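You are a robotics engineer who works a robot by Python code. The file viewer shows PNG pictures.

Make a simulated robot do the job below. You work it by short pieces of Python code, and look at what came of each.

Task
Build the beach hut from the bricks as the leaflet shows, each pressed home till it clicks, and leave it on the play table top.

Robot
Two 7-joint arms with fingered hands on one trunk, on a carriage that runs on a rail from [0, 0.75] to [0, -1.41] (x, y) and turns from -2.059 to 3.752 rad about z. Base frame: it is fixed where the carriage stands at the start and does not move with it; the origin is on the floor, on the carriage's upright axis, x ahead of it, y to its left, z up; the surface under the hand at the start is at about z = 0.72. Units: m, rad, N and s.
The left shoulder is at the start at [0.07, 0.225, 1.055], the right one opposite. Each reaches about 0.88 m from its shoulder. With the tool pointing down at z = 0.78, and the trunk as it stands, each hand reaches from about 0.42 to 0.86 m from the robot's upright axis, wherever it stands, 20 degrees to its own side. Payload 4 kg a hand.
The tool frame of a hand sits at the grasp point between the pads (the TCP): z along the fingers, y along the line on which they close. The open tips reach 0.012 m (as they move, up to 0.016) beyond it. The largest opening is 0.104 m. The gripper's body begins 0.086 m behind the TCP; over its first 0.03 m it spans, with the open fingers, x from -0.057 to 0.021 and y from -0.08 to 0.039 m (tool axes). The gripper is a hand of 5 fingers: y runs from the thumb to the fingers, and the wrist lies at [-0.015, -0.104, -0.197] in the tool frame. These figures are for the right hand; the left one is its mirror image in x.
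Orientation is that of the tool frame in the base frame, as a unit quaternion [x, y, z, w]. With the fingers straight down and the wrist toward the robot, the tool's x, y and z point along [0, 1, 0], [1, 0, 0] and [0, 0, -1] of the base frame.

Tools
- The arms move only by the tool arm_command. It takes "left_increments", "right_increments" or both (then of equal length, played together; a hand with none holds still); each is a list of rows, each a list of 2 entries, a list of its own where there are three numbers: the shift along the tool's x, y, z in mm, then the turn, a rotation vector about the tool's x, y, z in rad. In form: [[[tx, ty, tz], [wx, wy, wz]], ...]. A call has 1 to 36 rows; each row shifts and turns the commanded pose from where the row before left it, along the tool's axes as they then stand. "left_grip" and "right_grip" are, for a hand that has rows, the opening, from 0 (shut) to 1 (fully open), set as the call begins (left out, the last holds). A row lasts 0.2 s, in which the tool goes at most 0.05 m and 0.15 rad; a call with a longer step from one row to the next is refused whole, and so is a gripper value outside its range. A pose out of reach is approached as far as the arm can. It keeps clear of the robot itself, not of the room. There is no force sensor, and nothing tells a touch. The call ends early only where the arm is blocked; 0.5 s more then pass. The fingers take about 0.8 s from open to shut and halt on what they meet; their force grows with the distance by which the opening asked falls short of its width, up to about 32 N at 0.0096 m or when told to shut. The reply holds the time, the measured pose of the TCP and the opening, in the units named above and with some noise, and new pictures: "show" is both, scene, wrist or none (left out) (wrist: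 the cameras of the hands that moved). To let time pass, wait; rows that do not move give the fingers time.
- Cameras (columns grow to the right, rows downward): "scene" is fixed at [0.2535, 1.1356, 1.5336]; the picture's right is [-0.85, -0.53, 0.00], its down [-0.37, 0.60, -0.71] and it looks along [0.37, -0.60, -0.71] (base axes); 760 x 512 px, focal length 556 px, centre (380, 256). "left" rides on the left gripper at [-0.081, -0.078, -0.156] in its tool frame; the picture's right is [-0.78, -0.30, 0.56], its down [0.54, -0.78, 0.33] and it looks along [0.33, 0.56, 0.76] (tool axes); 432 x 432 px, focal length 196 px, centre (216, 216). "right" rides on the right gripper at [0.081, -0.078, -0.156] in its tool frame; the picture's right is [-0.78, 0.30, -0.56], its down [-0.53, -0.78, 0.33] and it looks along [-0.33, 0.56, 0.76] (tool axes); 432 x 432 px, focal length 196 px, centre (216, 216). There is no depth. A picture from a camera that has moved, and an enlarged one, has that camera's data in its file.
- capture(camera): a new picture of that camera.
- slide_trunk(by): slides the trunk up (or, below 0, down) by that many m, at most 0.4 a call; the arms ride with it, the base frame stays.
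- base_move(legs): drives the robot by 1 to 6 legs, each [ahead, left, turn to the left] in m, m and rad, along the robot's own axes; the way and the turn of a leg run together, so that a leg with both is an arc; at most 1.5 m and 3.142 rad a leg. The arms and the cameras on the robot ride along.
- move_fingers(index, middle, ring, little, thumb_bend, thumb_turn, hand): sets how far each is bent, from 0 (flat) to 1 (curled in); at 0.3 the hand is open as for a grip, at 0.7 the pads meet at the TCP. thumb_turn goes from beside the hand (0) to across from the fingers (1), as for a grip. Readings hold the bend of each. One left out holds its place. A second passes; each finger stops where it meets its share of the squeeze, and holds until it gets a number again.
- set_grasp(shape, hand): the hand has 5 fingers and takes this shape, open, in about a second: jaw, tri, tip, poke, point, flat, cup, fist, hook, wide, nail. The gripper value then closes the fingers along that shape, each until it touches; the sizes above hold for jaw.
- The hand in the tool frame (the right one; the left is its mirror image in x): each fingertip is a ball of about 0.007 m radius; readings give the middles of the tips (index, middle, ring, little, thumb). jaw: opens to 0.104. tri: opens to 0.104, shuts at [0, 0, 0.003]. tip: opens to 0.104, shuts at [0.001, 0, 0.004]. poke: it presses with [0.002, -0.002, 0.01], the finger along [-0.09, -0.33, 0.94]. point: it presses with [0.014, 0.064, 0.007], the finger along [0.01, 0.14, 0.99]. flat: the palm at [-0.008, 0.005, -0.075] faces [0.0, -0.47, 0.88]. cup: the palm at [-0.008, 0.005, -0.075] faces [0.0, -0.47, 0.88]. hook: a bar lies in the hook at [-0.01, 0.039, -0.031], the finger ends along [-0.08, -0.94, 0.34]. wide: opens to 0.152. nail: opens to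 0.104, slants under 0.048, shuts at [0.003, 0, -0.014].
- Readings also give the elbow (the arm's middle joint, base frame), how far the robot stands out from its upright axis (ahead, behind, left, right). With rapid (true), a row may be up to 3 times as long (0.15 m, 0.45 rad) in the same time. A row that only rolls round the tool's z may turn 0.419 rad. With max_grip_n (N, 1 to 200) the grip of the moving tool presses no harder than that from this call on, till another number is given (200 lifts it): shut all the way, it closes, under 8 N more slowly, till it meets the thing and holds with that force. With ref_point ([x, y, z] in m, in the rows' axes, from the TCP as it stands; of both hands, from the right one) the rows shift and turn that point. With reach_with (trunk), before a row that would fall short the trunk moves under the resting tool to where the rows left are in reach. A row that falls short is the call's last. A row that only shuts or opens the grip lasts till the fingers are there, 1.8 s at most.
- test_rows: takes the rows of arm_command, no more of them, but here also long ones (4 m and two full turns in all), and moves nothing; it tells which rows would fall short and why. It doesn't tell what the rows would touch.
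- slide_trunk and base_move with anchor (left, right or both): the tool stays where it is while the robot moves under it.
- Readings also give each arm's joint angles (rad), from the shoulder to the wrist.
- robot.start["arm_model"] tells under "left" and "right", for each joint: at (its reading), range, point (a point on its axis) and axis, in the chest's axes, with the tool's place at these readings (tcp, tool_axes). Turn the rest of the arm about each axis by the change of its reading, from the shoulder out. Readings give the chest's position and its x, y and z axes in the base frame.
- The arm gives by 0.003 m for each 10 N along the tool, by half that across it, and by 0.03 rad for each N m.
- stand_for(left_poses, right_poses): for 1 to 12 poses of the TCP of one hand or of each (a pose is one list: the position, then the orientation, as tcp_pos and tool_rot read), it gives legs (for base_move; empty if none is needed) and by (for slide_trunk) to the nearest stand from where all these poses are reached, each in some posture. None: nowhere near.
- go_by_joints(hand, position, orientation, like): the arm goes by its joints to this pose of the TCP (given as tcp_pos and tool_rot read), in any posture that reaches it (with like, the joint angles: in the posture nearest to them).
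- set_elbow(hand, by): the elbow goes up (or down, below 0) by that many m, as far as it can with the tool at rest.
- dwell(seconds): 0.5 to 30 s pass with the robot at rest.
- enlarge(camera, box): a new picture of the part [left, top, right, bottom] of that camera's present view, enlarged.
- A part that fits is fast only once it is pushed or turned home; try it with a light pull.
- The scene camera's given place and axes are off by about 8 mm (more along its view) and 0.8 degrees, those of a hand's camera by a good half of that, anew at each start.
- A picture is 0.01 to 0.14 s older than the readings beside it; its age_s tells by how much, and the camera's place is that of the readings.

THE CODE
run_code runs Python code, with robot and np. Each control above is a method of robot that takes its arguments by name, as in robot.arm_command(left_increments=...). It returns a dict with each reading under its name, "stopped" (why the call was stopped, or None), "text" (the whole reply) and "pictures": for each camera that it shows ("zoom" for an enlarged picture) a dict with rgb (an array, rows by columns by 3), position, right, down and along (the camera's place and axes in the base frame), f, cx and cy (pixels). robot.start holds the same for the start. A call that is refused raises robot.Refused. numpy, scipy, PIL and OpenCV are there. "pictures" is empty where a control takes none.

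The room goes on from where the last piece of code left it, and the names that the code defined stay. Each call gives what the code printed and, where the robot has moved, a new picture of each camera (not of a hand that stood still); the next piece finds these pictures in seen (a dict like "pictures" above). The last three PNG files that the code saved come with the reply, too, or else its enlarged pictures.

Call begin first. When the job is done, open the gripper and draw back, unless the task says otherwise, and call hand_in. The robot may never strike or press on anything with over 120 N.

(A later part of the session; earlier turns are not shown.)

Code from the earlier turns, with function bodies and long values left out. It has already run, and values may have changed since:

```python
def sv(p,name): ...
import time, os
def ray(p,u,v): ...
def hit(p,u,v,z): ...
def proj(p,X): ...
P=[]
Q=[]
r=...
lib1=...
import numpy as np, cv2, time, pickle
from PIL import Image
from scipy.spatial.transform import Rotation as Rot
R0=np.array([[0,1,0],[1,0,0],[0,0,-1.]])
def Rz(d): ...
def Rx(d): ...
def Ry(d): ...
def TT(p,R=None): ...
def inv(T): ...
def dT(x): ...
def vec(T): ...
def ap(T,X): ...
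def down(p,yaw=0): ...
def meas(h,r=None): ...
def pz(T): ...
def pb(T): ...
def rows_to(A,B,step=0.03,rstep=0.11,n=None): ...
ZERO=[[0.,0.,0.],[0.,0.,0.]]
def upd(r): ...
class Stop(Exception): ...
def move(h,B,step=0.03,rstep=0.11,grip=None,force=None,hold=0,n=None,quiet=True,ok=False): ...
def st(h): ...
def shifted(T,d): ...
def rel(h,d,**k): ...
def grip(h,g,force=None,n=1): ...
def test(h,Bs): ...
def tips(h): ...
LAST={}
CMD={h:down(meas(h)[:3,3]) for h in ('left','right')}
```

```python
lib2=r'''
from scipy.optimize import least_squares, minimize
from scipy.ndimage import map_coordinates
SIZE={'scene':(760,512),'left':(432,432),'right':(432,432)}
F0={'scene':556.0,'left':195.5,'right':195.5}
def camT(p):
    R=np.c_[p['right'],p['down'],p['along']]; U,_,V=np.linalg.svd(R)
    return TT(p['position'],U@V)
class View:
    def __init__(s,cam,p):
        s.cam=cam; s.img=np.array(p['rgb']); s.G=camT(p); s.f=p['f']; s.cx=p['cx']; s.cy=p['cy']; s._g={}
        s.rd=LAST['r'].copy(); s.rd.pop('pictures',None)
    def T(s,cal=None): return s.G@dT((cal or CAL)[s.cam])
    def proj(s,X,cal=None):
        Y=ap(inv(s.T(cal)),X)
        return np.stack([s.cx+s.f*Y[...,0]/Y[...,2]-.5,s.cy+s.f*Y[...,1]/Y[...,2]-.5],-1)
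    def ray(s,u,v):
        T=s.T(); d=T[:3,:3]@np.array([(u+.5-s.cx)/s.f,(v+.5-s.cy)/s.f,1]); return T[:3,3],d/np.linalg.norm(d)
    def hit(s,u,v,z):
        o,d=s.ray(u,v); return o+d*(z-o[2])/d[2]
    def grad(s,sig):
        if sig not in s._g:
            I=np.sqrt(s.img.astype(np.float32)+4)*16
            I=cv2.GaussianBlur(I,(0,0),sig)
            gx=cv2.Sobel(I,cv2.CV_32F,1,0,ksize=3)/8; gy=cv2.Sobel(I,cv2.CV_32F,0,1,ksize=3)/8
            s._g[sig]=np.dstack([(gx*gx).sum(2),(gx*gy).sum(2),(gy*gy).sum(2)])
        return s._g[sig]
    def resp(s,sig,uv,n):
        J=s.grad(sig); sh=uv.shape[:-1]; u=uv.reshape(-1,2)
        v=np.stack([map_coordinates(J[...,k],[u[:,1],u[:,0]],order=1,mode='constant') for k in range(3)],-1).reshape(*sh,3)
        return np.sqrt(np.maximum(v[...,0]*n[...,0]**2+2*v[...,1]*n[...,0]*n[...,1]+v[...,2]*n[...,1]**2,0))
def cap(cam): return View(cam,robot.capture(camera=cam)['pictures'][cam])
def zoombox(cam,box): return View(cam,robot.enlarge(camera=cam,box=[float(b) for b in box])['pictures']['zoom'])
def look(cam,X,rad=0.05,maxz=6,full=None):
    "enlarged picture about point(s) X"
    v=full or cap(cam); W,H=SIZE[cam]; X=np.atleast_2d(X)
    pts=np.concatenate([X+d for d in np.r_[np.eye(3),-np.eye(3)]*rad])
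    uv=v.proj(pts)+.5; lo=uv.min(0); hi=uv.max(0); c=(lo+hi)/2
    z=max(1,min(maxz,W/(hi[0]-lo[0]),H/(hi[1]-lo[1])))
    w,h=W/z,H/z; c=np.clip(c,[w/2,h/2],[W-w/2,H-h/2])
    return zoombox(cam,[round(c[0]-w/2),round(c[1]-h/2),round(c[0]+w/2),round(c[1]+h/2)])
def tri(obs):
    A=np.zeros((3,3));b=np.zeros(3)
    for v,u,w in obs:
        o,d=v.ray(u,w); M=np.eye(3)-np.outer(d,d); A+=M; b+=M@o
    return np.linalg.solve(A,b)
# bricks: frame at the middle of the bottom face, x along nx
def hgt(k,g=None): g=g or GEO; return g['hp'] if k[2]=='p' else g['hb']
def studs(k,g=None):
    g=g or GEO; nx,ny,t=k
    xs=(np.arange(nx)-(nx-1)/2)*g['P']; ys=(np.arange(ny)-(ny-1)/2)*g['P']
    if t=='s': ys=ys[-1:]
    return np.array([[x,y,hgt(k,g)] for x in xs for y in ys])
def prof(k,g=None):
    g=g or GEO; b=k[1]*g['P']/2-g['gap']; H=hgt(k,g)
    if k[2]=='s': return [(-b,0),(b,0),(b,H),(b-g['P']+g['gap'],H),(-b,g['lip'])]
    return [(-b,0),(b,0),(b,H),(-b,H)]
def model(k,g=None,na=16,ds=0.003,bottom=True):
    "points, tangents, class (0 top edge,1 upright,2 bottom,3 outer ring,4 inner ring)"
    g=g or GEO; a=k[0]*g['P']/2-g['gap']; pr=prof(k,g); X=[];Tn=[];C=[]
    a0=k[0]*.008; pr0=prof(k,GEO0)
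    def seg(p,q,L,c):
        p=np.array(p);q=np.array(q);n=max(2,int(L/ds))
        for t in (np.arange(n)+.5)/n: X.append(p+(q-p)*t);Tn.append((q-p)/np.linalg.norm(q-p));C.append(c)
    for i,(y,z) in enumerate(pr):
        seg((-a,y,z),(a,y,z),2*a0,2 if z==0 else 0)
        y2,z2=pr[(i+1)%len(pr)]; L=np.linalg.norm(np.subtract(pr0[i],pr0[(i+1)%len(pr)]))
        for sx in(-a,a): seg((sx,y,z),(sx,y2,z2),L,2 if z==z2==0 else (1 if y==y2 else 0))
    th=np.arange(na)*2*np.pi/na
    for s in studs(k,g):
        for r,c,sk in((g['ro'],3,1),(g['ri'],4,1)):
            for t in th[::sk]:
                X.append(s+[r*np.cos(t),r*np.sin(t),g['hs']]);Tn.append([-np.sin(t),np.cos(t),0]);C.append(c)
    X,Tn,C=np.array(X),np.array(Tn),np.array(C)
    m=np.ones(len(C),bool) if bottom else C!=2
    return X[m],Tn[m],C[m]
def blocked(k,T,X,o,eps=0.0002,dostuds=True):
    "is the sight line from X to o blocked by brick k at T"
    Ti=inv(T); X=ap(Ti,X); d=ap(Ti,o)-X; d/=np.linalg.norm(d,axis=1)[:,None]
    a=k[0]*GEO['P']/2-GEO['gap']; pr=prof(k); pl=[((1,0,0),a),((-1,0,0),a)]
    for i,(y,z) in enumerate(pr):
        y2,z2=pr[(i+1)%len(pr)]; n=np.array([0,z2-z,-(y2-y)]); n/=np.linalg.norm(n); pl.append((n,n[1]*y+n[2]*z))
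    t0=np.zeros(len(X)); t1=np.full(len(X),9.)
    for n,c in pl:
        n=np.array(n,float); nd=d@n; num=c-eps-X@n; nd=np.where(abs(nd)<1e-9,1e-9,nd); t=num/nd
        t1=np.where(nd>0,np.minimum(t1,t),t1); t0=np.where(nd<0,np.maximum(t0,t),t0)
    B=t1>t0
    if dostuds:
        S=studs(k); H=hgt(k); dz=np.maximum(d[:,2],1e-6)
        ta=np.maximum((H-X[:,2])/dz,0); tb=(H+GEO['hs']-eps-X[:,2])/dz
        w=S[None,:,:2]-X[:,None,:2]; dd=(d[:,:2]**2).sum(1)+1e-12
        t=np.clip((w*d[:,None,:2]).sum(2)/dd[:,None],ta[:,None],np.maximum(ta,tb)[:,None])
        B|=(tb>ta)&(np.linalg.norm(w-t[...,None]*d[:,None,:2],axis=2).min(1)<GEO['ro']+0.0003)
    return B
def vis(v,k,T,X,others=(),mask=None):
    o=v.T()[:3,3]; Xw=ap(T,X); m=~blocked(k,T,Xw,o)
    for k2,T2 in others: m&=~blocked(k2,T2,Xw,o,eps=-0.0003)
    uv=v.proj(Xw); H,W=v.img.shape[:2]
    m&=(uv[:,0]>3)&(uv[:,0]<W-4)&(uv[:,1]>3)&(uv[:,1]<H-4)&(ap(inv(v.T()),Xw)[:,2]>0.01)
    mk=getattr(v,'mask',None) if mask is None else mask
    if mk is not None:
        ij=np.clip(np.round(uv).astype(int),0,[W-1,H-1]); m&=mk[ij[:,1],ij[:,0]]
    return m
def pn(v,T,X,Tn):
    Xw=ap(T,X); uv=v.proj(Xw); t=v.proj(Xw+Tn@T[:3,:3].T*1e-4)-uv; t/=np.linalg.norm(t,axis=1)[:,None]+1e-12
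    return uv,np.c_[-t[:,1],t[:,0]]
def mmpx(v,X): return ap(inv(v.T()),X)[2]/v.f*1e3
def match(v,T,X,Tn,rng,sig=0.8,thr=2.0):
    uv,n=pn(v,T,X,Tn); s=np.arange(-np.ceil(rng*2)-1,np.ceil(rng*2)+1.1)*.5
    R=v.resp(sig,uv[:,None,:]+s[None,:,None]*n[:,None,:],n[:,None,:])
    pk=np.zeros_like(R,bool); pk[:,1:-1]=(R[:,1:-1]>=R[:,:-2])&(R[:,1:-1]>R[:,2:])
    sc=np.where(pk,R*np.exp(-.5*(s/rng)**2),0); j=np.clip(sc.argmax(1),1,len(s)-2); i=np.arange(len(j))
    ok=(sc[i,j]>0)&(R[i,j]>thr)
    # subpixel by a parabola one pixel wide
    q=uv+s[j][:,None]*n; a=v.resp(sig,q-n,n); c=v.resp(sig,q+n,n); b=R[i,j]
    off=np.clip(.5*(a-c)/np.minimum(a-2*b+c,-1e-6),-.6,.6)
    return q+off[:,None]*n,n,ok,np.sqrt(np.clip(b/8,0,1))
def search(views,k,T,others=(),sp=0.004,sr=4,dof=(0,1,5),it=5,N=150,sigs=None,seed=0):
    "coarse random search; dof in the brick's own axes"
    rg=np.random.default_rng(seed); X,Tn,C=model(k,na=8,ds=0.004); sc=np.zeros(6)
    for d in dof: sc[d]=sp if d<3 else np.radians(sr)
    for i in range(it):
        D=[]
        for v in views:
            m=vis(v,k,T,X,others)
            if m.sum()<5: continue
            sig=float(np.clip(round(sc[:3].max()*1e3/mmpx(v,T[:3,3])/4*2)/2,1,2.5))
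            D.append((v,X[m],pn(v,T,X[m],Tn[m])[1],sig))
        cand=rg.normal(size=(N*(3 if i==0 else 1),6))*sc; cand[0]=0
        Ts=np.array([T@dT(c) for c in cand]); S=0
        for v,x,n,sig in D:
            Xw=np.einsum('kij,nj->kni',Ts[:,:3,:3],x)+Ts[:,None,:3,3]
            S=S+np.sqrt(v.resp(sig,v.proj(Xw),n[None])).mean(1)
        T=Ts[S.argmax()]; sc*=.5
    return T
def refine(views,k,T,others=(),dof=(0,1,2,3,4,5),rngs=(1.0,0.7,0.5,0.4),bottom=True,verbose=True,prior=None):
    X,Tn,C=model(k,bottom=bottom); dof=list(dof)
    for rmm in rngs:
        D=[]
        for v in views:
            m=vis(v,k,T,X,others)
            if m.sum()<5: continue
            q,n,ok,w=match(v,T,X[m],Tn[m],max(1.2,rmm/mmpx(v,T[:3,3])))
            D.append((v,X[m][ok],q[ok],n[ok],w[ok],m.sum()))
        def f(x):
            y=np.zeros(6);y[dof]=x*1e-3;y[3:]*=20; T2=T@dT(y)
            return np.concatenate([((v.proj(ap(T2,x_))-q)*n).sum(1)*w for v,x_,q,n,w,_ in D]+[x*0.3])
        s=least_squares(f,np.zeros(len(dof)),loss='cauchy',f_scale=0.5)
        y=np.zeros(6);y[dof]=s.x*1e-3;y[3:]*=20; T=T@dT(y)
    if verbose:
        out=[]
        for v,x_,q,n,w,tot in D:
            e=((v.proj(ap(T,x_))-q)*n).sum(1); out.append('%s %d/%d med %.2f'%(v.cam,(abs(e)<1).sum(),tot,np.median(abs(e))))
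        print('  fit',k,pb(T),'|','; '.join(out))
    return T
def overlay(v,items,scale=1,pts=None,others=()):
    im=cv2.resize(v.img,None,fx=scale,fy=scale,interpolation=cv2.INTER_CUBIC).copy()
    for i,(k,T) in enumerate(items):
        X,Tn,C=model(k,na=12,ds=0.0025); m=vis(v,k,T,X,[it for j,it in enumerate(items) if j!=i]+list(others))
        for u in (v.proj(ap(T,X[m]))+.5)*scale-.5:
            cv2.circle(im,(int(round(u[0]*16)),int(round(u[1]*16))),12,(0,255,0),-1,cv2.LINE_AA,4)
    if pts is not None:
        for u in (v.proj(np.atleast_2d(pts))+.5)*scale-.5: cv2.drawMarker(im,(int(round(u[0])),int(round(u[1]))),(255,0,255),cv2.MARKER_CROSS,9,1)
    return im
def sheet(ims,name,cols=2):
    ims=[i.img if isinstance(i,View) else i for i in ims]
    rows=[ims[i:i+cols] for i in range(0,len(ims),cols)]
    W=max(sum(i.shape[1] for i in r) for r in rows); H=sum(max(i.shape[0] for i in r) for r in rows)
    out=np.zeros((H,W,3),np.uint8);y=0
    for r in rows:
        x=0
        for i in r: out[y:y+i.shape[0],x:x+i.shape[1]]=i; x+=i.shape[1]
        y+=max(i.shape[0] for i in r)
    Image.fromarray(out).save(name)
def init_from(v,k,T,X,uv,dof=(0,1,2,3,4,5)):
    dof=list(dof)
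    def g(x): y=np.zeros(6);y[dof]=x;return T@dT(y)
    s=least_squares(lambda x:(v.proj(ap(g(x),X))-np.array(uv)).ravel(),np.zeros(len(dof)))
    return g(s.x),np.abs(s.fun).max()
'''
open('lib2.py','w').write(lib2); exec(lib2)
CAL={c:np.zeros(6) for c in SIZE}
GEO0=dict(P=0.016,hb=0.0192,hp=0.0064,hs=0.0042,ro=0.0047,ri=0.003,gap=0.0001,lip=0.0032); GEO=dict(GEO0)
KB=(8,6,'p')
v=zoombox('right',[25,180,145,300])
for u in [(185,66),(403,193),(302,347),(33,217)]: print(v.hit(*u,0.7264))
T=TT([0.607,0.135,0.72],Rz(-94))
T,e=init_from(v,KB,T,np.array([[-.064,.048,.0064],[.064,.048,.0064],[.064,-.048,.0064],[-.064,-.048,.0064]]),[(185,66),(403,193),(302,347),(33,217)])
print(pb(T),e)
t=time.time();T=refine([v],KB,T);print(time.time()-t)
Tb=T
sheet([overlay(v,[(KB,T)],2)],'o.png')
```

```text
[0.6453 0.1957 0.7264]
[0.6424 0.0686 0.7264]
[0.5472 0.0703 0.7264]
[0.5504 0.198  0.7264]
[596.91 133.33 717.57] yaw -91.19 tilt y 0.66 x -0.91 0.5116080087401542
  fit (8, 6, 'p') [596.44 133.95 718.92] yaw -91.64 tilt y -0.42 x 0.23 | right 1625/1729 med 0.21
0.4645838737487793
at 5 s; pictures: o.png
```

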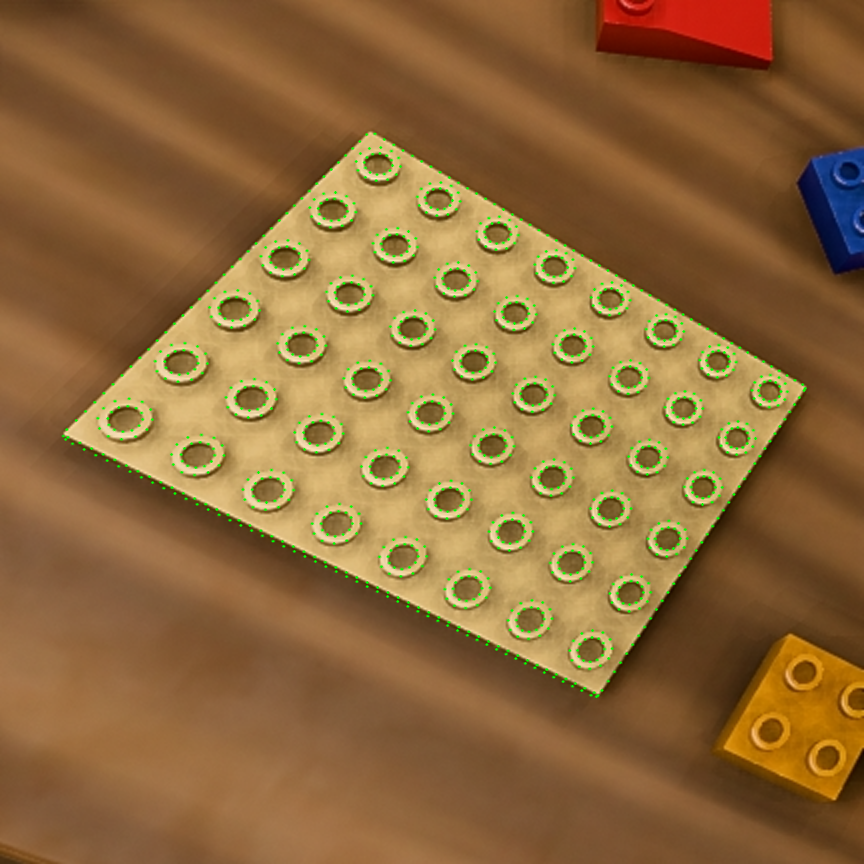

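```python
CV=[v]
c=Tb[:3,3].copy()
def viewpose(h,c,yaw,tx,ty,off):
    R=Rz(yaw)@R0@Rx(tx)@Ry(ty); off=np.array(off,float)
    if h=='left': off[0]*=-1
    return TT(c-R@off,R)
L=[(0,0,0,[.05,0,.13]),(-25,0,0,[.04,.02,.10]),(30,0,0,[.06,-.02,.10]),(60,0,0,[.04,.02,.12]),(40,20,0,[.03,.04,.13]),(20,0,20,[.05,0,.13]),(20,0,-20,[.05,0,.14]),(20,-15,0,[.04,0,.14])]
for a in L:
    B=viewpose('right',c,*a); tx=test('right',B).split('\n')[0]
    print(a,pz(B),tx)
    if 'every row' not in tx: continue
    move('right',B,hold=2); upd(robot.dwell(seconds=0.5)); st('right')
    CV.append(look('right',c,0.075))
sheet([overlay(v,[(KB,Tb)]) for v in CV],'o.png',3)
```

```text
(0, 0, 0, [0.05, 0, 0.13]) [596.4 83.9 848.9] yaw 0.00 tilt y 0.00 x 0.00 every row is in reach
right cmd [596.4 83.9 848.9] yaw 0.00 tilt y 0.00 x 0.00 | meas [596.6 83.9 849.0] yaw 0.00 tilt y 0.00 x 0.00 gap 0.1036 t 6.8
(-25, 0, 0, [0.04, 0.02, 0.1]) [561.4 106.1 818.9] yaw -25.00 tilt y 0.00 x 0.00 every row is in reach
right cmd [561.4 106.1 818.9] yaw -25.00 tilt y 0.00 x 0.00 | meas [562.4 108.3 819.9] yaw -24.75 tilt y -0.03 x 0.25 gap 0.1036 t 8.7
(30, 0, 0, [0.06, -0.02, 0.1]) [643.8 92.0 818.9] yaw 30.00 tilt y 0.00 x 0.00 every row is in reach
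right cmd [643.8 92.0 818.9] yaw 30.00 tilt y 0.00 x 0.00 | meas [643.2 91.7 818.4] yaw 30.00 tilt y 0.04 x -0.16 gap 0.1036 t 11.5
(60, 0, 0, [0.04, 0.02, 0.12]) [621.1 96.6 838.9] yaw 60.00 tilt y 0.00 x 0.00 right hand would fall short: row 4 (row 4: joint 7 at its end (1 is at the shoulder); short by 0.004 m and 0.07 rad; another posture of the arm reaches the last pose; with reach_with the robot looks for a place from which the rows are in reach)
(40, 20, 0, [0.03, 0.04, 0.13]) [621.0 115.4 854.8] yaw 40.00 tilt y 20.00 x 0.00 every row is in reach
right cmd [621.0 115.4 854.8] yaw 40.00 tilt y 20.00 x 0.00 | meas [620.8 116.3 855.1] yaw 39.79 tilt y 19.99 x 0.05 gap 0.1036 t 13.6
(20, 0, 20, [0.05, 0, 0.13]) [627.7 48.0 824.0] yaw 20.00 tilt y 0.00 x 20.00 every row is in reach
right cmd [627.7 48.0 824.0] yaw 20.00 tilt y 0.00 x 20.00 | meas [627.4 48.1 823.9] yaw 20.14 tilt y 0.22 x 20.22 gap 0.1036 t 15.9
(20, 0, -20, [0.05, 0, 0.14]) [596.1 134.8 867.6] yaw 20.00 tilt y 0.00 x -20.00 every row is in reach
right cmd [596.1 134.8 867.6] yaw 20.00 tilt y 0.00 x -20.00 | meas [595.1 135.3 868.3] yaw 19.87 tilt y -0.16 x -19.87 gap 0.1036 t 18.6
(20, -15, 0, [0.04, 0, 0.14]) [576.1 84.0 854.2] yaw 20.00 tilt y -15.00 x 0.00 every row is in reach
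right cmd [576.1 84.0 854.2] yaw 20.00 tilt y -15.00 x 0.00 | meas [575.7 84.8 855.1] yaw 20.12 tilt y -15.01 x -0.02 gap 0.1036 t 20.5
at 21 s; pictures: scene, right, o.png
```

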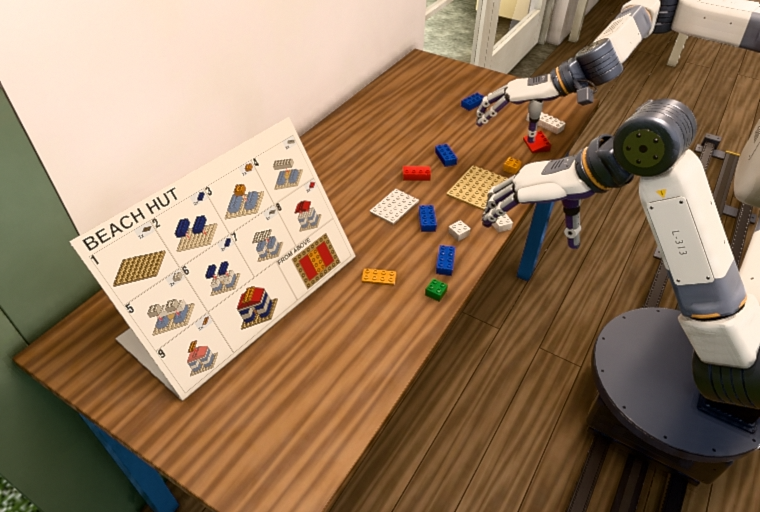

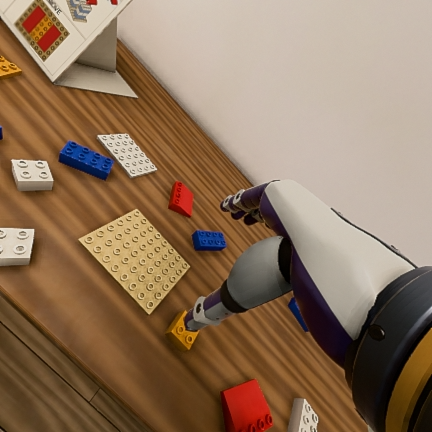

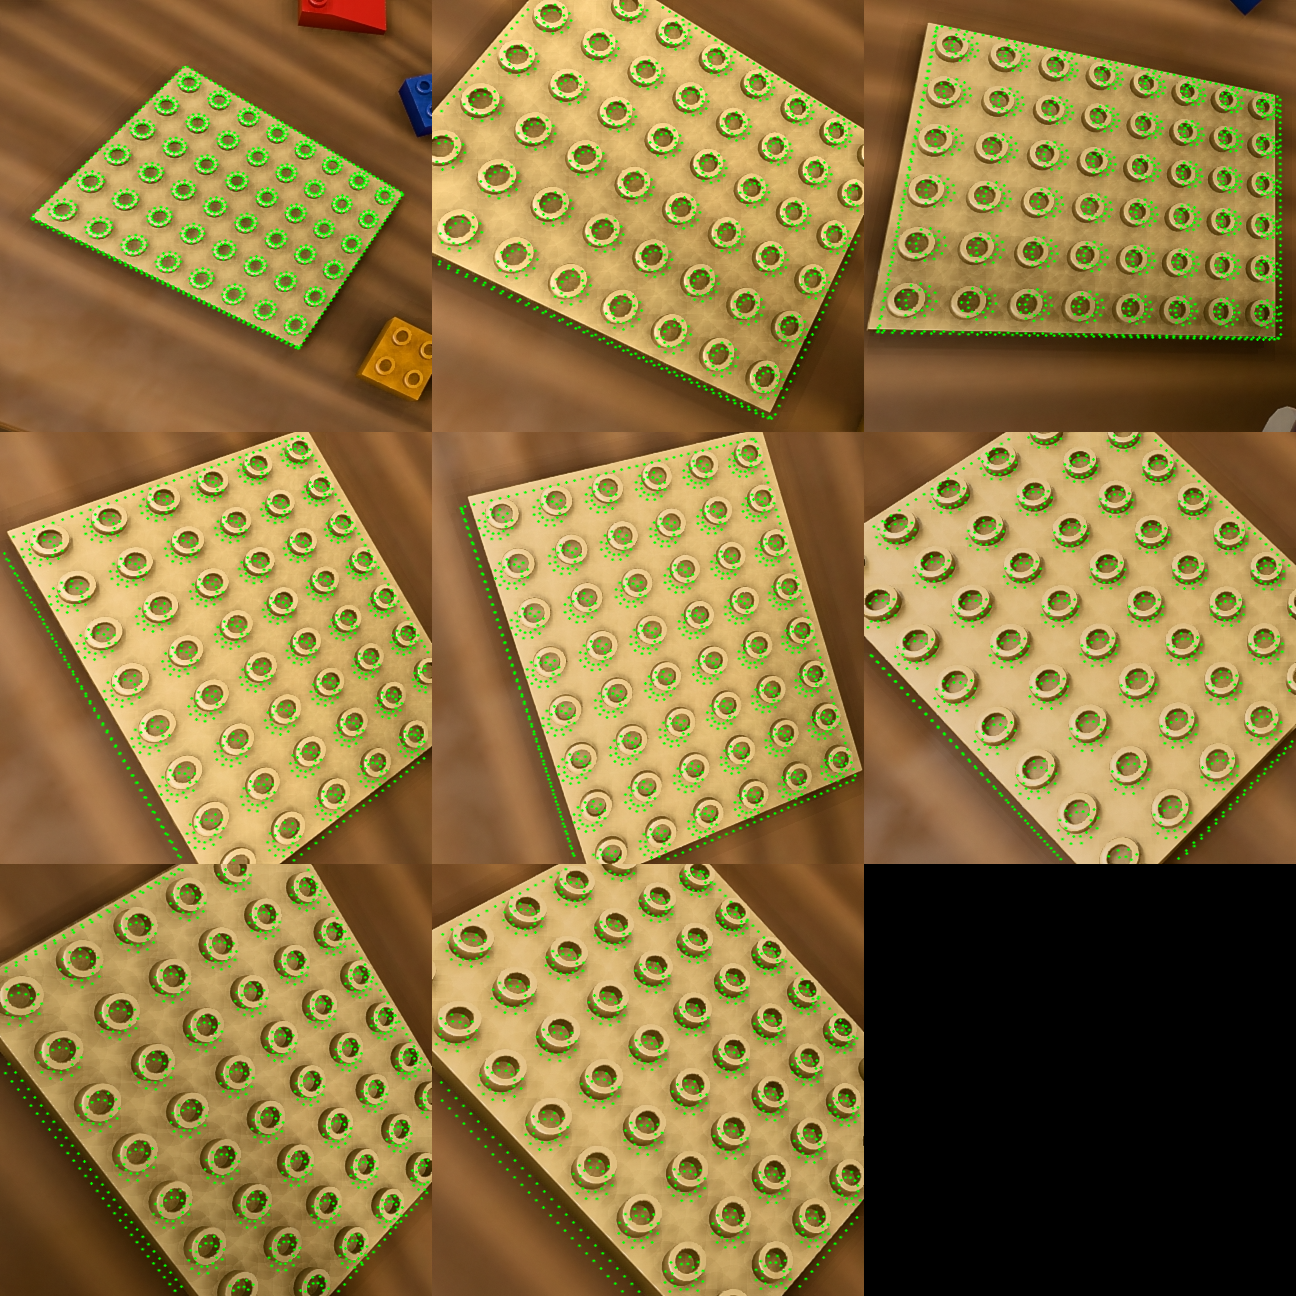

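```python
move('right',down([0.55,-0.1,0.98],10))
move('right',down([0.42,-0.42,1.0],0))
print(LAST['r']['right_joint angles'],LAST['r']['right_elbow'])
QL=[-0.103, 1.169, 0.904, 2.063, 1.363, -1.805, 0.169]
B=down([0.38,-0.4956,1.0],0)
try:
    r=upd(robot.go_by_joints(hand='right',position=list(B[:3,3]),orientation=list(Rot.from_matrix(B[:3,:3]).as_quat()),like=QL)); CMD['right']=B
    print(r['text'])
except robot.Refused as e: print('refused',e)
st('right')
```

```text
[1.705, 1.663, -1.206, 2.138, -1.609, 1.424, -2.655] [0.0564, -0.5631, 1.0634]
t: 32.5
left_tcp_pos: [0.3806, 0.4955, 0.9826]
left_tool_rot: [0.707, 0.707, 0.0, 0.0]
left_finger_gap: 0.1038
left_shape: jaw
left_bend: [0.3, 0.3, 0.3, 0.3, 0.3, 0.97]
left_fingertips: [[-0.0058, 0.0582, 0.0028], [0.0109, 0.0586, 0.0044], [0.0279, 0.0603, 0.0005], [0.0431, 0.0566, -0.0182], [-0.0007, -0.0584, 0.0015]]
left_joint angles: [-0.103, 1.178, 0.908, 2.059, 1.37, -1.805, 0.173]
left_elbow: [0.0712, 0.5433, 0.935]
right_tcp_pos: [0.3801, -0.4952, 0.9989]
right_tool_rot: [0.708, 0.707, 0.003, 0.002]
right_finger_gap: 0.1036
right_shape: jaw
right_bend: [0.3, 0.3, 0.3, 0.3, 0.3, 0.97]
right_fingertips: [[0.0063, 0.0577, 0.0037], [-0.0114, 0.059, 0.0042], [-0.0284, 0.059, 0.0002], [-0.0436, 0.0572, -0.0187], [0.0002, -0.059, 0.0018]]
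right_joint angles: [2.267, 1.827, -1.635, 2.042, 1.55, -1.557, 0.216]
right_elbow: [0.0196, -0.5609, 1.0081]
trunk travel left (down, up): [-0.55, 0.39]
robot x, y, heading: [-0.0016, -0.001, -0.002]
stands out: [0.457, 0.228, 0.97, 1.63]
chest position: [0.0006, 0.0004, 1.054]
chest axes: [[1.0, 0.0, 0.0001], [0.0, 1.0, 0.0001], [-0.0001, -0.0001, 1.0]]
right cmd [380.0 -495.6 1000.0] yaw 0.00 tilt y 0.00 x 0.00 | meas [380.1 -495.2 998.9] yaw -0.08 tilt y -0.40 x 0.08 gap 0.1036 t 32.5
at 33 s; pictures: scene, right
```

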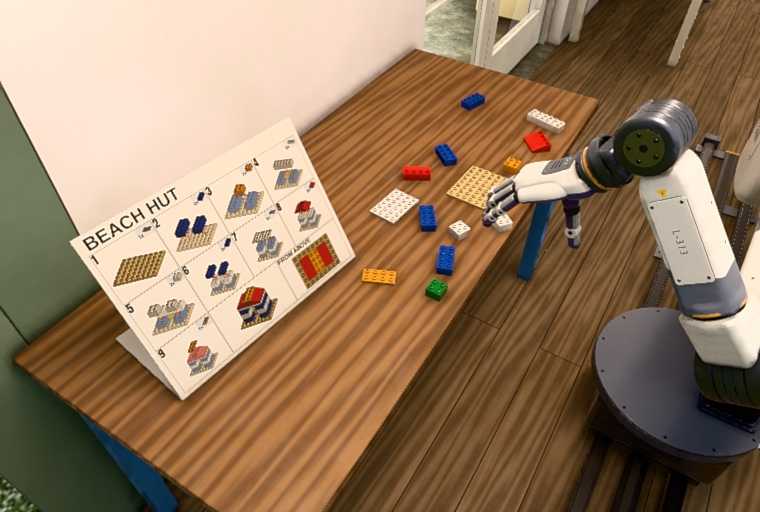

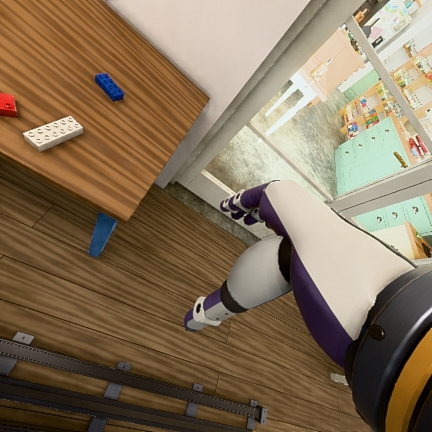

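```python
L=[(0,0,0,[.05,0,.14]),(25,0,0,[.04,.02,.11]),(-30,0,0,[.06,-.02,.10]),(-60,0,0,[.04,.02,.12]),(-90,0,0,[.04,.02,.10]),(-120,0,0,[.05,.0,.10]),(-60,20,0,[.03,.04,.13]),(-40,0,20,[.05,0,.14]),(-40,0,-20,[.05,0,.14]),(-40,-15,0,[.04,0,.14])]
move('left',down([0.52,0.3,0.98],0))
for a in L:
    B=viewpose('left',c,*a); tx=test('left',B).split('\n')[0]
    print(a,tx)
    if 'every row' not in tx: continue
    move('left',B,hold=2); upd(robot.dwell(seconds=0.5)); st('left'); print(LAST['r']['left_joint angles'],LAST['r']['left_elbow'],LAST['r']['chest position'])
    CV.append(look('left',c,0.085))
sheet([overlay(v,[(KB,Tb)]) for v in CV if v.cam=='left'],'o.png',4)
```

```text
(0, 0, 0, [0.05, 0, 0.14]) every row is in reach
left cmd [596.4 183.9 858.9] yaw 0.00 tilt y 0.00 x 0.00 | meas [595.9 183.2 858.4] yaw 0.00 tilt y 0.00 x 0.00 gap 0.104 t 37.4
[-0.949, 2.508, 0.747, 1.878, 1.223, -0.791, 1.396] [0.3071, 0.4161, 1.2031] [0.0007, 0.0005, 1.0536]
(25, 0, 0, [0.04, 0.02, 0.11]) every row is in reach
left cmd [561.4 161.7 828.9] yaw 25.00 tilt y 0.00 x 0.00 | meas [561.9 161.1 827.8] yaw 25.00 tilt y -0.13 x 0.22 gap 0.104 t 39.2
[-1.15, 2.569, 0.967, 1.955, 1.107, -1.265, 1.922] [0.348, 0.3961, 1.1635] [0.0006, 0.0003, 1.0541]
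(-30, 0, 0, [0.06, -0.02, 0.1]) every row is in reach
left cmd [643.8 175.9 818.9] yaw -30.00 tilt y 0.00 x 0.00 | meas [644.0 175.6 817.9] yaw -30.10 tilt y 0.07 x -0.36 gap 0.104 t 42.0
[-1.168, 2.484, 0.845, 1.581, 1.672, -0.501, 0.382] [0.3321, 0.4194, 1.1499] [0.0003, -0.0006, 1.0513]
(-60, 0, 0, [0.04, 0.02, 0.12]) every row is in reach
left cmd [621.1 171.3 838.9] yaw -60.00 tilt y 0.00 x 0.00 | meas [621.4 170.0 839.5] yaw -60.09 tilt y -0.06 x 0.22 gap 0.104 t 44.0
[-1.164, 2.461, 0.873, 1.485, 2.379, -0.632, -0.709] [0.3259, 0.4252, 1.1481] [0.0004, -0.0006, 1.0518]
(-90, 0, 0, [0.04, 0.02, 0.1]) left hand would fall short: row 2, 3, 4 (row 2: joint 1, 2 at its end (1 is at the shoulder); short by 0.004 m and 0.07 rad; another posture of the arm reaches the last pose; with reach_with the robot looks for a place from which the rows are in reach)
(-120, 0, 0, [0.05, 0.0, 0.1]) left hand would fall short: row 2, 3, 4, 5, 6, 7, 8 (row 2: joint 1, 2 at its end (1 is at the shoulder); short by 0.004 m and 0.052 rad; another posture of the arm reaches the last pose; with reach_with the robot looks for a place from which the rows are in reach)
(-60, 20, 0, [0.03, 0.04, 0.13]) left hand would fall short: row 2, 3 (row 2: joint 1, 2 at its end (1 is at the shoulder); short by 0.009 m and 0.087 rad; another posture of the arm reaches the last pose; with reach_with the robot looks for a place from which the rows are in reach)
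(-40, 0, 20, [0.05, 0, 0.14]) every row is in reach
left cmd [595.9 133.3 867.6] yaw -40.00 tilt y 0.00 x 20.00 | meas [596.0 132.9 865.9] yaw -40.03 tilt y 0.09 x 19.98 gap 0.104 t 46.1
[-0.991, 2.567, 0.836, 1.899, 1.14, -0.693, 0.77] [0.3232, 0.3968, 1.2003] [-0.001, 0.0004, 1.0526]
(-40, 0, -20, [0.05, 0, 0.14]) left hand would fall short: row 5 (row 5: joint 1, 2, 5 at its end (1 is at the shoulder); short by 0.009 m and 0.07 rad; another posture of the arm reaches the last pose; with reach_with the robot looks for a place from which the rows are in reach)
(-40, -15, 0, [0.04, 0, 0.14]) every row is in reach
left cmd [594.4 187.9 854.2] yaw -40.00 tilt y -15.00 x 0.00 | meas [594.8 186.4 853.4] yaw -40.11 tilt y -15.02 x -0.14 gap 0.104 t 47.8
[-0.977, 2.276, 0.654, 1.862, 1.604, -0.161, 0.267] [0.269, 0.4763, 1.167] [-0.0009, 0.0005, 1.0526]
at 48 s; pictures: scene, left, o.png
```

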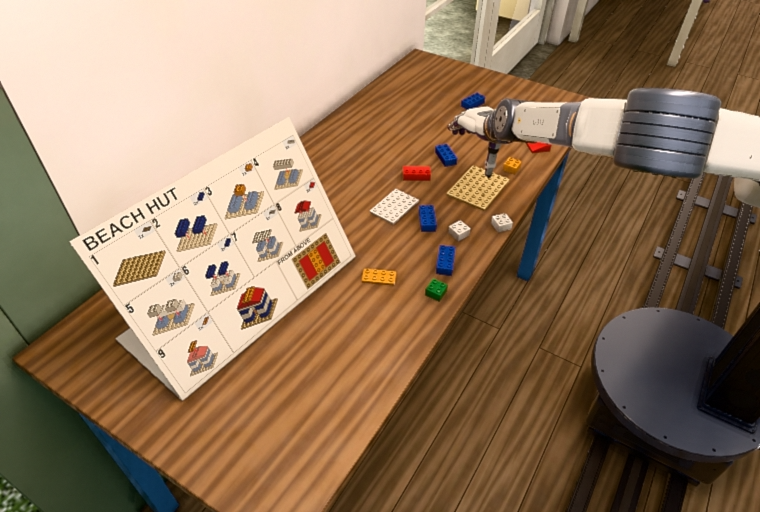

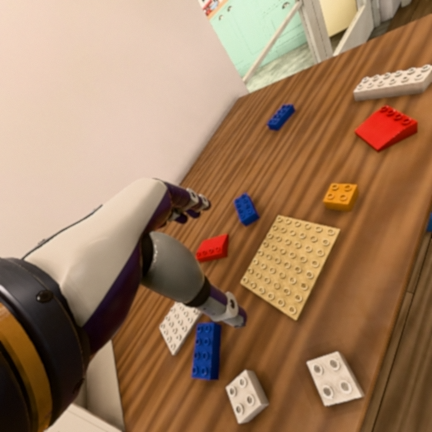

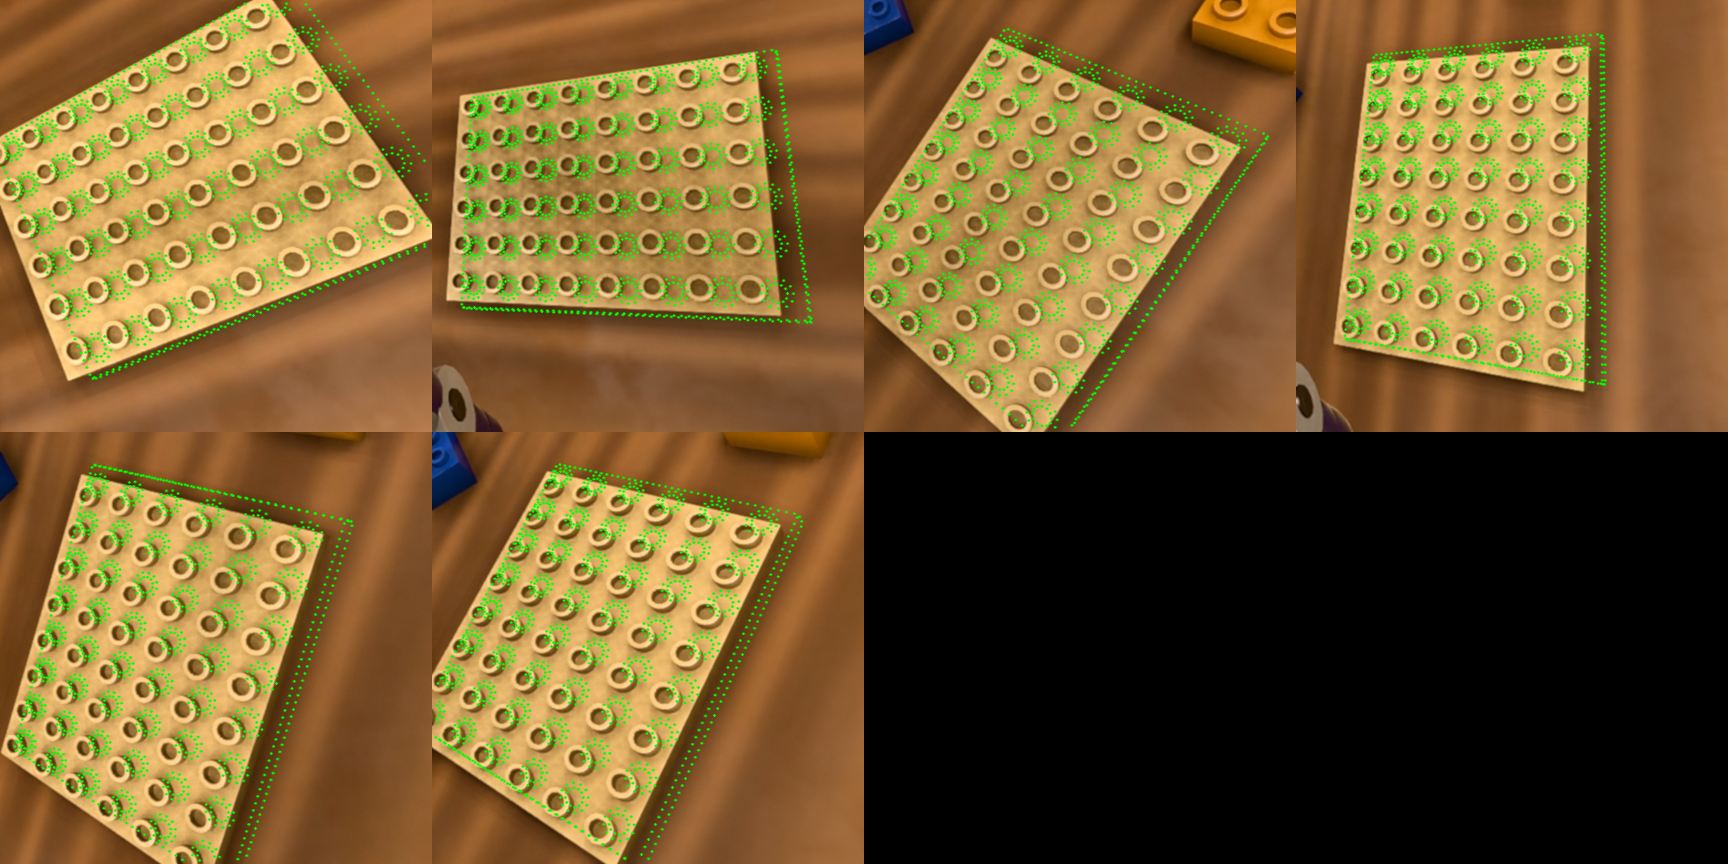

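```python
cor=np.array([[-.064,.048,.0064],[.064,.048,.0064],[.064,-.048,.0064],[-.064,-.048,.0064]])
LV=[v for v in CV if v.cam=='left']
v=LV[3]
print(v.proj(ap(Tb,cor)))
T,e=init_from(v,KB,Tb,cor,[(1335-1296,343),(1367-1296,63),(1590-1296,46),(1585-1296,391)]); print(pb(T),e)
T=refine([v],KB,T)
CAL['left']=vec(inv(v.G)@Tb@inv(T)@v.G); print(CAL)
TS=[]
for v in CV:
    T=search([v],KB,Tb,sp=0.003,sr=1,dof=(0,1,2,5)); T=refine([v],KB,T,rngs=(1.5,1,.7,.5,.4)); TS.append(T)
sheet([overlay(v,[(KB,T)]) for v,T in zip(CV,TS)],'o.png',4)
```

```text
[[ 47.9311 338.6477]
 [ 77.3113  54.402 ]
 [304.9274  33.3018]
 [306.2248 384.0847]]
[601.68 136.65 715.20] yaw -92.17 tilt y -0.36 x 0.35 0.34731858326648535
  fit (8, 6, 'p') [601.67 136.97 716.71] yaw -92.13 tilt y 0.23 x 0.11 | left 1671/1761 med 0.33
{'scene': array([0., 0., 0., 0., 0., 0.]), 'left': array([ 0.0044, -0.0015, -0.0044,  0.0048, -0.0053, -0.0126]), 'right': array([0., 0., 0., 0., 0., 0.])}
  fit (8, 6, 'p') [596.44 133.95 718.92] yaw -91.64 tilt y -0.43 x 0.23 | right 1625/1729 med 0.21
  fit (8, 6, 'p') [597.50 135.52 718.82] yaw -91.71 tilt y -0.50 x 0.23 | right 1494/1530 med 0.21
  fit (8, 6, 'p') [596.62 136.77 719.75] yaw -91.62 tilt y -0.67 x 0.05 | right 1692/1758 med 0.21
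  fit (8, 6, 'p') [599.30 135.81 719.75] yaw -91.70 tilt y -0.25 x 0.45 | right 1559/1621 med 0.23
  fit (8, 6, 'p') [599.20 136.44 721.02] yaw -91.62 tilt y -0.02 x 0.28 | right 1650/1699 med 0.21
  fit (8, 6, 'p') [598.29 136.64 718.43] yaw -91.77 tilt y -0.15 x 0.52 | right 1325/1429 med 0.25
  fit (8, 6, 'p') [597.91 135.70 719.82] yaw -91.64 tilt y -0.46 x 0.21 | right 1425/1484 med 0.28
  fit (8, 6, 'p') [599.35 135.91 719.77] yaw -91.75 tilt y -0.46 x 0.52 | right 1364/1386 med 0.27
  fit (8, 6, 'p') [598.30 135.94 719.47] yaw -91.66 tilt y 0.07 x 0.44 | left 1618/1668 med 0.32
  fit (8, 6, 'p') [601.03 136.03 719.67] yaw -91.73 tilt y 0.38 x 0.66 | left 1640/1761 med 0.37
  fit (8, 6, 'p') [598.22 134.75 719.53] yaw -91.65 tilt y -0.21 x 0.58 | left 1575/1643 med 0.33
  fit (8, 6, 'p') [596.44 133.95 718.92] yaw -91.64 tilt y -0.42 x 0.23 | left 1671/1761 med 0.33
  fit (8, 6, 'p') [598.11 133.99 718.27] yaw -91.88 tilt y -0.45 x 0.65 | left 1639/1722 med 0.41
  fit (8, 6, 'p') [596.77 133.53 720.16] yaw -91.67 tilt y -0.52 x 0.46 | left 1614/1684 med 0.41
at 48 s; pictures: o.png
```

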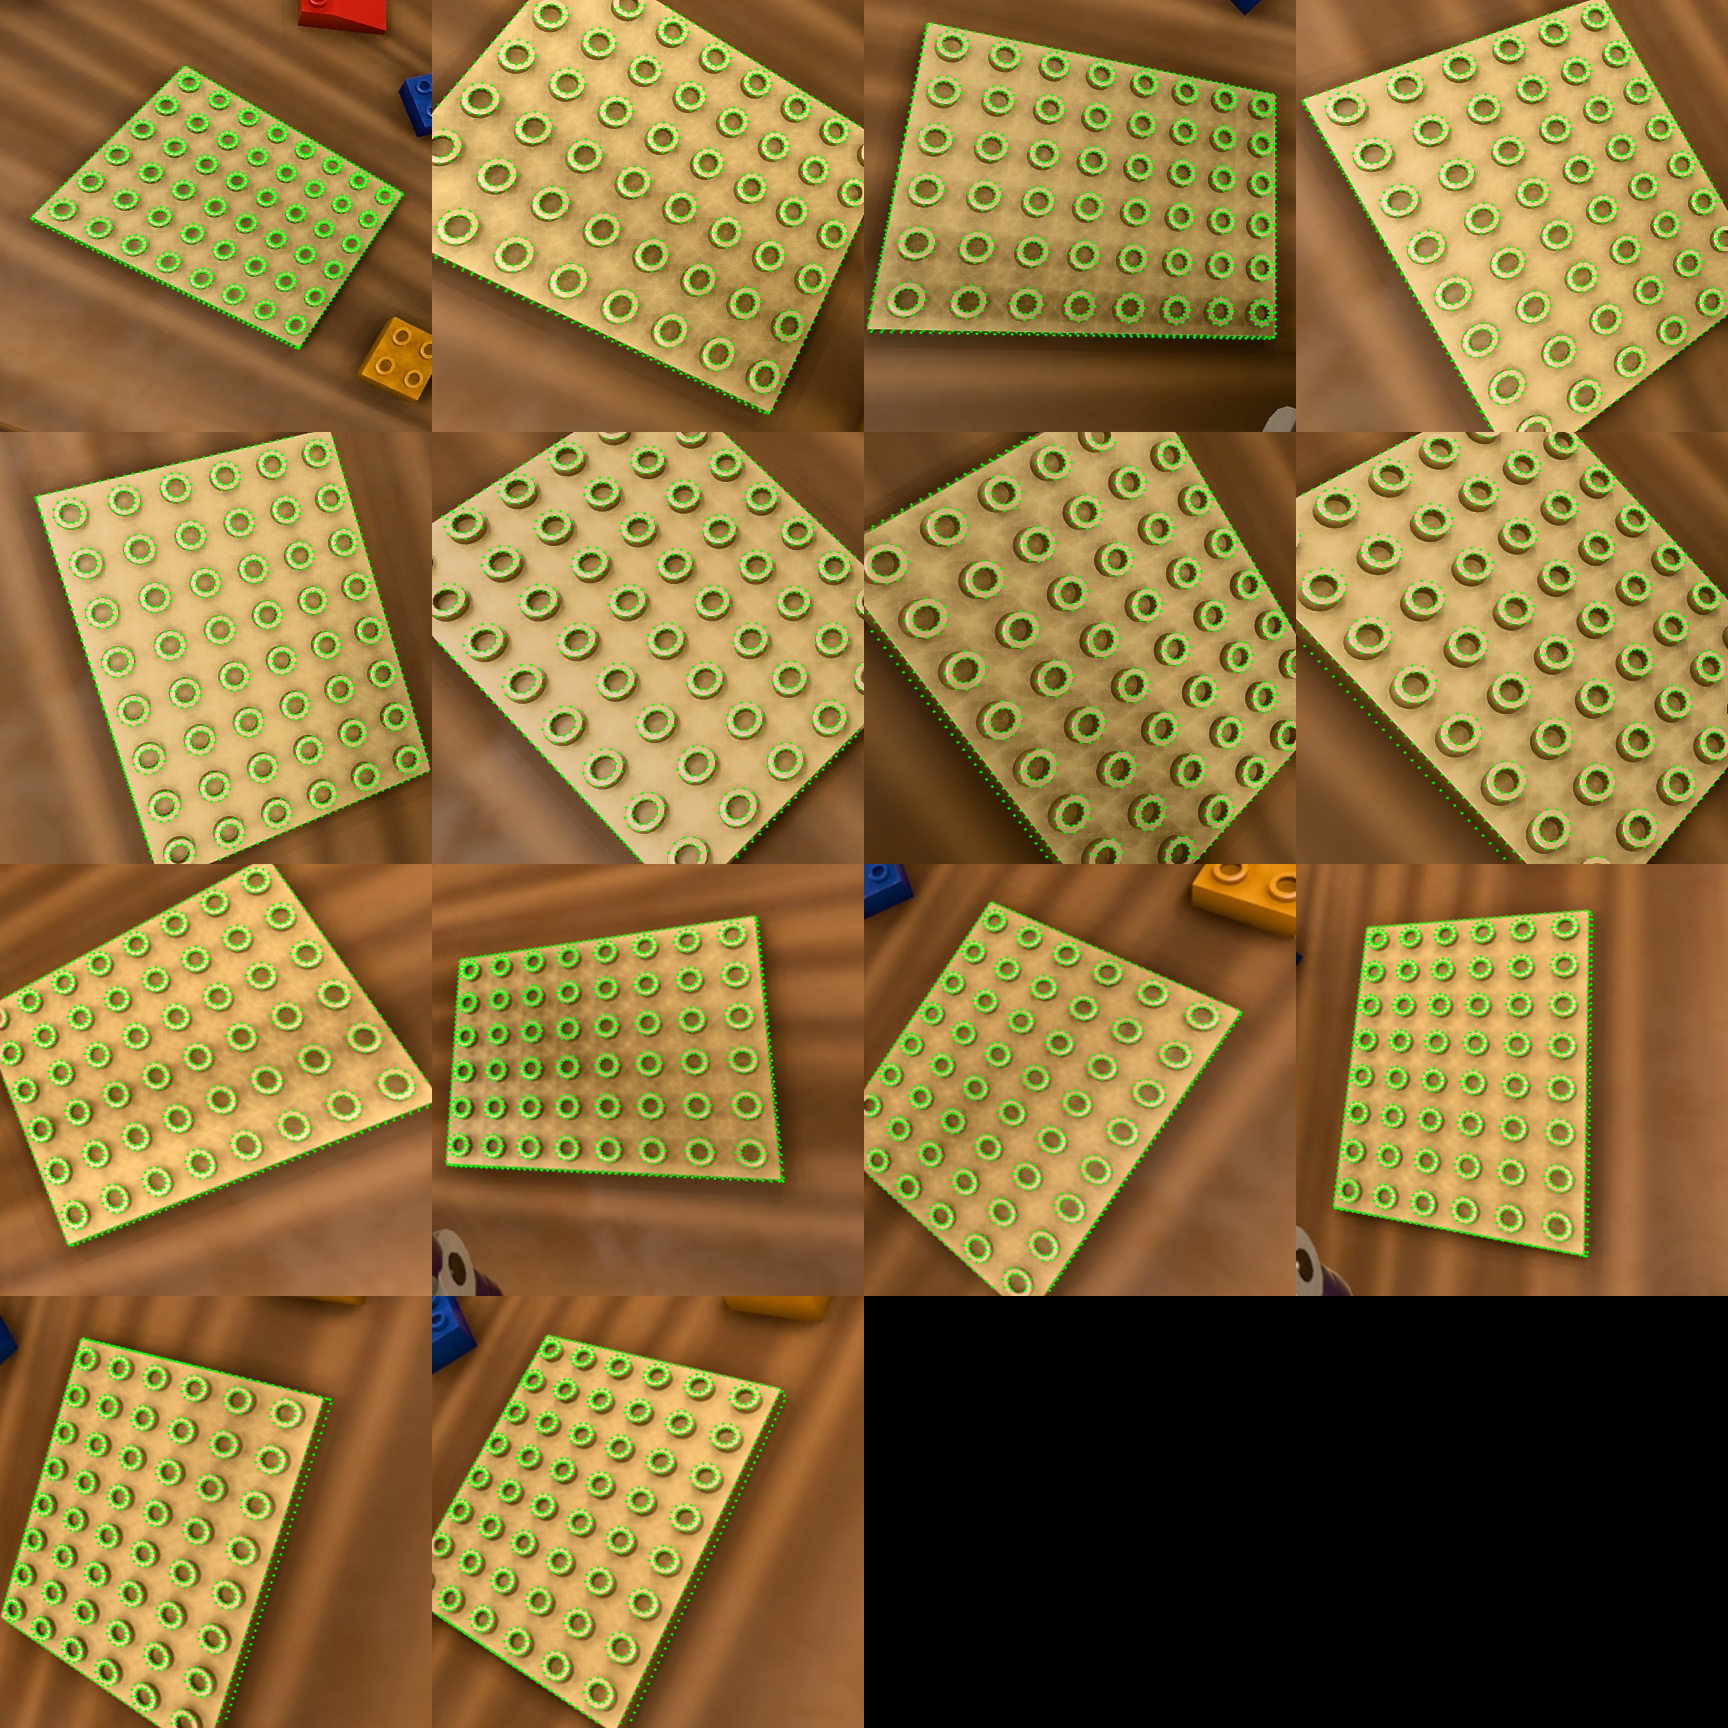

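```python
def fitgeo(items,keys,rmm=0.5):
    D=[]
    for v,k,T in items:
        X,Tn,C=model(k); m=vis(v,k,T,X); q,n,ok,w=match(v,T,X[m],Tn[m],max(1.2,rmm/mmpx(v,T[:3,3])))
        D.append((v,k,T,np.where(m)[0][ok],q[ok],n[ok],w[ok]))
    def f(x):
        g=dict(GEO)
        for i,kk in enumerate(keys): g[kk]+=x[i]*1e-3
        M={k:model(k,g)[0] for k in set(d[1] for d in D)}; out=[]
        for j,(v,k,T,idx,q,n,w) in enumerate(D):
            y=x[len(keys)+6*j:][:6]*1e-3; y[3:]*=20
            out.append(((v.proj(ap(T@dT(y),M[k][idx]))-q)*n).sum(1)*w)
        return np.concatenate(out)
    s=least_squares(f,np.zeros(len(keys)+6*len(D)),loss='cauchy',f_scale=.5,max_nfev=12)
    return {kk:GEO[kk]+s.x[i]*1e-3 for i,kk in enumerate(keys)}
for it in range(2):
    g=fitgeo([(v,KB,T) for v,T in list(zip(CV,TS))[1:8]],['hs','ro','ri','gap','hp']); print(g); GEO.update(g)
    TS=[refine([v],KB,T,verbose=it==1) for v,T in zip(CV,TS)]
def handeye(CV,TS,fitP=True):
    Ms=[inv(v.T())@T for v,T in zip(CV,TS)]
    def un(x): return dict(scene=CAL['scene'],right=x[:6],left=x[6:12]),Tb@dT(x[12:18]),1+x[18]*fitP
    def f(x):
        cal,B,s=un(x); out=[]
        for v,M in zip(CV,Ms):
            M=M.copy(); M[:3,3]*=s; e=vec(inv(B)@v.T(cal)@M); out.append(np.r_[e[:3]/0.0003,e[3:]/0.0015])
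        return np.concatenate(out+[x[:12]/0.01,[x[18]/0.02]])
    s=least_squares(f,np.zeros(19),x_scale=1e-3); cal,B,sc=un(s.x)
    print(cal,pb(B),sc); print((s.fun[:6*len(CV)].reshape(-1,6)*np.r_[[.3]*3,[np.degrees(.0015)]*3]).round(2))
    return cal,B,sc
cal,B,sc=handeye(CV,TS)
```

```text
{'hs': np.float64(0.004026659586918634), 'ro': np.float64(0.004575321520888513), 'ri': np.float64(0.0029583708073030227), 'gap': np.float64(0.0001793803577646523), 'hp': np.float64(0.005750239852421504)}
{'hs': np.float64(0.0040247550239419574), 'ro': np.float64(0.0045752198743929905), 'ri': np.float64(0.002958429256797702), 'gap': np.float64(0.00018100828275429039), 'hp': np.float64(0.005576966059919529)}
  fit (8, 6, 'p') [596.39 133.94 720.03] yaw -91.63 tilt y -0.41 x 0.25 | right 1662/1730 med 0.11
  fit (8, 6, 'p') [597.45 135.54 719.93] yaw -91.71 tilt y -0.49 x 0.24 | right 1497/1530 med 0.11
  fit (8, 6, 'p') [596.56 136.84 720.91] yaw -91.61 tilt y -0.60 x 0.05 | right 1696/1759 med 0.13
  fit (8, 6, 'p') [599.25 135.81 720.83] yaw -91.69 tilt y -0.23 x 0.46 | right 1582/1620 med 0.12
  fit (8, 6, 'p') [599.17 136.46 722.12] yaw -91.61 tilt y -0.02 x 0.28 | right 1681/1699 med 0.13
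  fit (8, 6, 'p') [598.25 136.57 719.57] yaw -91.75 tilt y -0.20 x 0.50 | right 1379/1426 med 0.13
  fit (8, 6, 'p') [597.81 135.78 720.98] yaw -91.63 tilt y -0.40 x 0.17 | right 1443/1482 med 0.15
  fit (8, 6, 'p') [599.22 135.90 720.93] yaw -91.76 tilt y -0.49 x 0.51 | right 1371/1390 med 0.16
  fit (8, 6, 'p') [598.25 135.91 720.64] yaw -91.68 tilt y -0.01 x 0.47 | left 1618/1668 med 0.21
  fit (8, 6, 'p') [600.96 135.96 720.85] yaw -91.73 tilt y 0.31 x 0.63 | left 1660/1761 med 0.31
  fit (8, 6, 'p') [598.16 134.76 720.66] yaw -91.66 tilt y -0.23 x 0.55 | left 1596/1643 med 0.20
  fit (8, 6, 'p') [596.38 133.99 720.07] yaw -91.62 tilt y -0.35 x 0.24 | left 1670/1761 med 0.25
  fit (8, 6, 'p') [597.94 133.95 719.54] yaw -91.91 tilt y -0.53 x 0.63 | left 1672/1726 med 0.36
  fit (8, 6, 'p') [596.63 133.58 721.37] yaw -91.66 tilt y -0.44 x 0.45 | left 1632/1689 med 0.37
{'scene': array([0., 0., 0., 0., 0., 0.]), 'right': array([ 0.0007, -0.0018, -0.0012, -0.0056, -0.0049,  0.0126]), 'left': array([ 0.0006, -0.0001, -0.005 ,  0.003 ,  0.0024, -0.0005])} [597.45 138.09 721.33] yaw -92.29 tilt y 0.08 x 0.05 1.0023112742874172
[[ 0.53 -0.59 -0.35  0.02  0.03  0.03]
 [ 0.02  0.01 -0.69  0.01 -0.05 -0.05]
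 [-0.58 -0.05  0.22  0.05 -0.13  0.05]
 [ 0.03  0.72  0.42 -0.01  0.05 -0.03]
 [ 0.05  0.46  1.22 -0.08  0.01 -0.1 ]
 [-0.47  0.06 -0.23 -0.09  0.07 -0.  ]
 [-0.16 -0.58 -0.6  -0.02  0.03  0.01]
 [-0.15  0.62  0.12  0.06 -0.01  0.05]
 [-0.84 -1.68  0.01 -0.13 -0.04 -0.  ]
 [ 0.39  0.51  0.09  0.05  0.04 -0.06]
 [-0.62  0.4   0.32  0.04  0.01  0.01]
 [ 0.77  0.42 -0.63 -0.05  0.08  0.05]
 [ 0.48  0.35 -0.03  0.04 -0.11 -0.01]
 [ 0.55 -0.65  0.14  0.11  0.    0.05]]
at 48 s; pictures: none, as the robot has not moved
```

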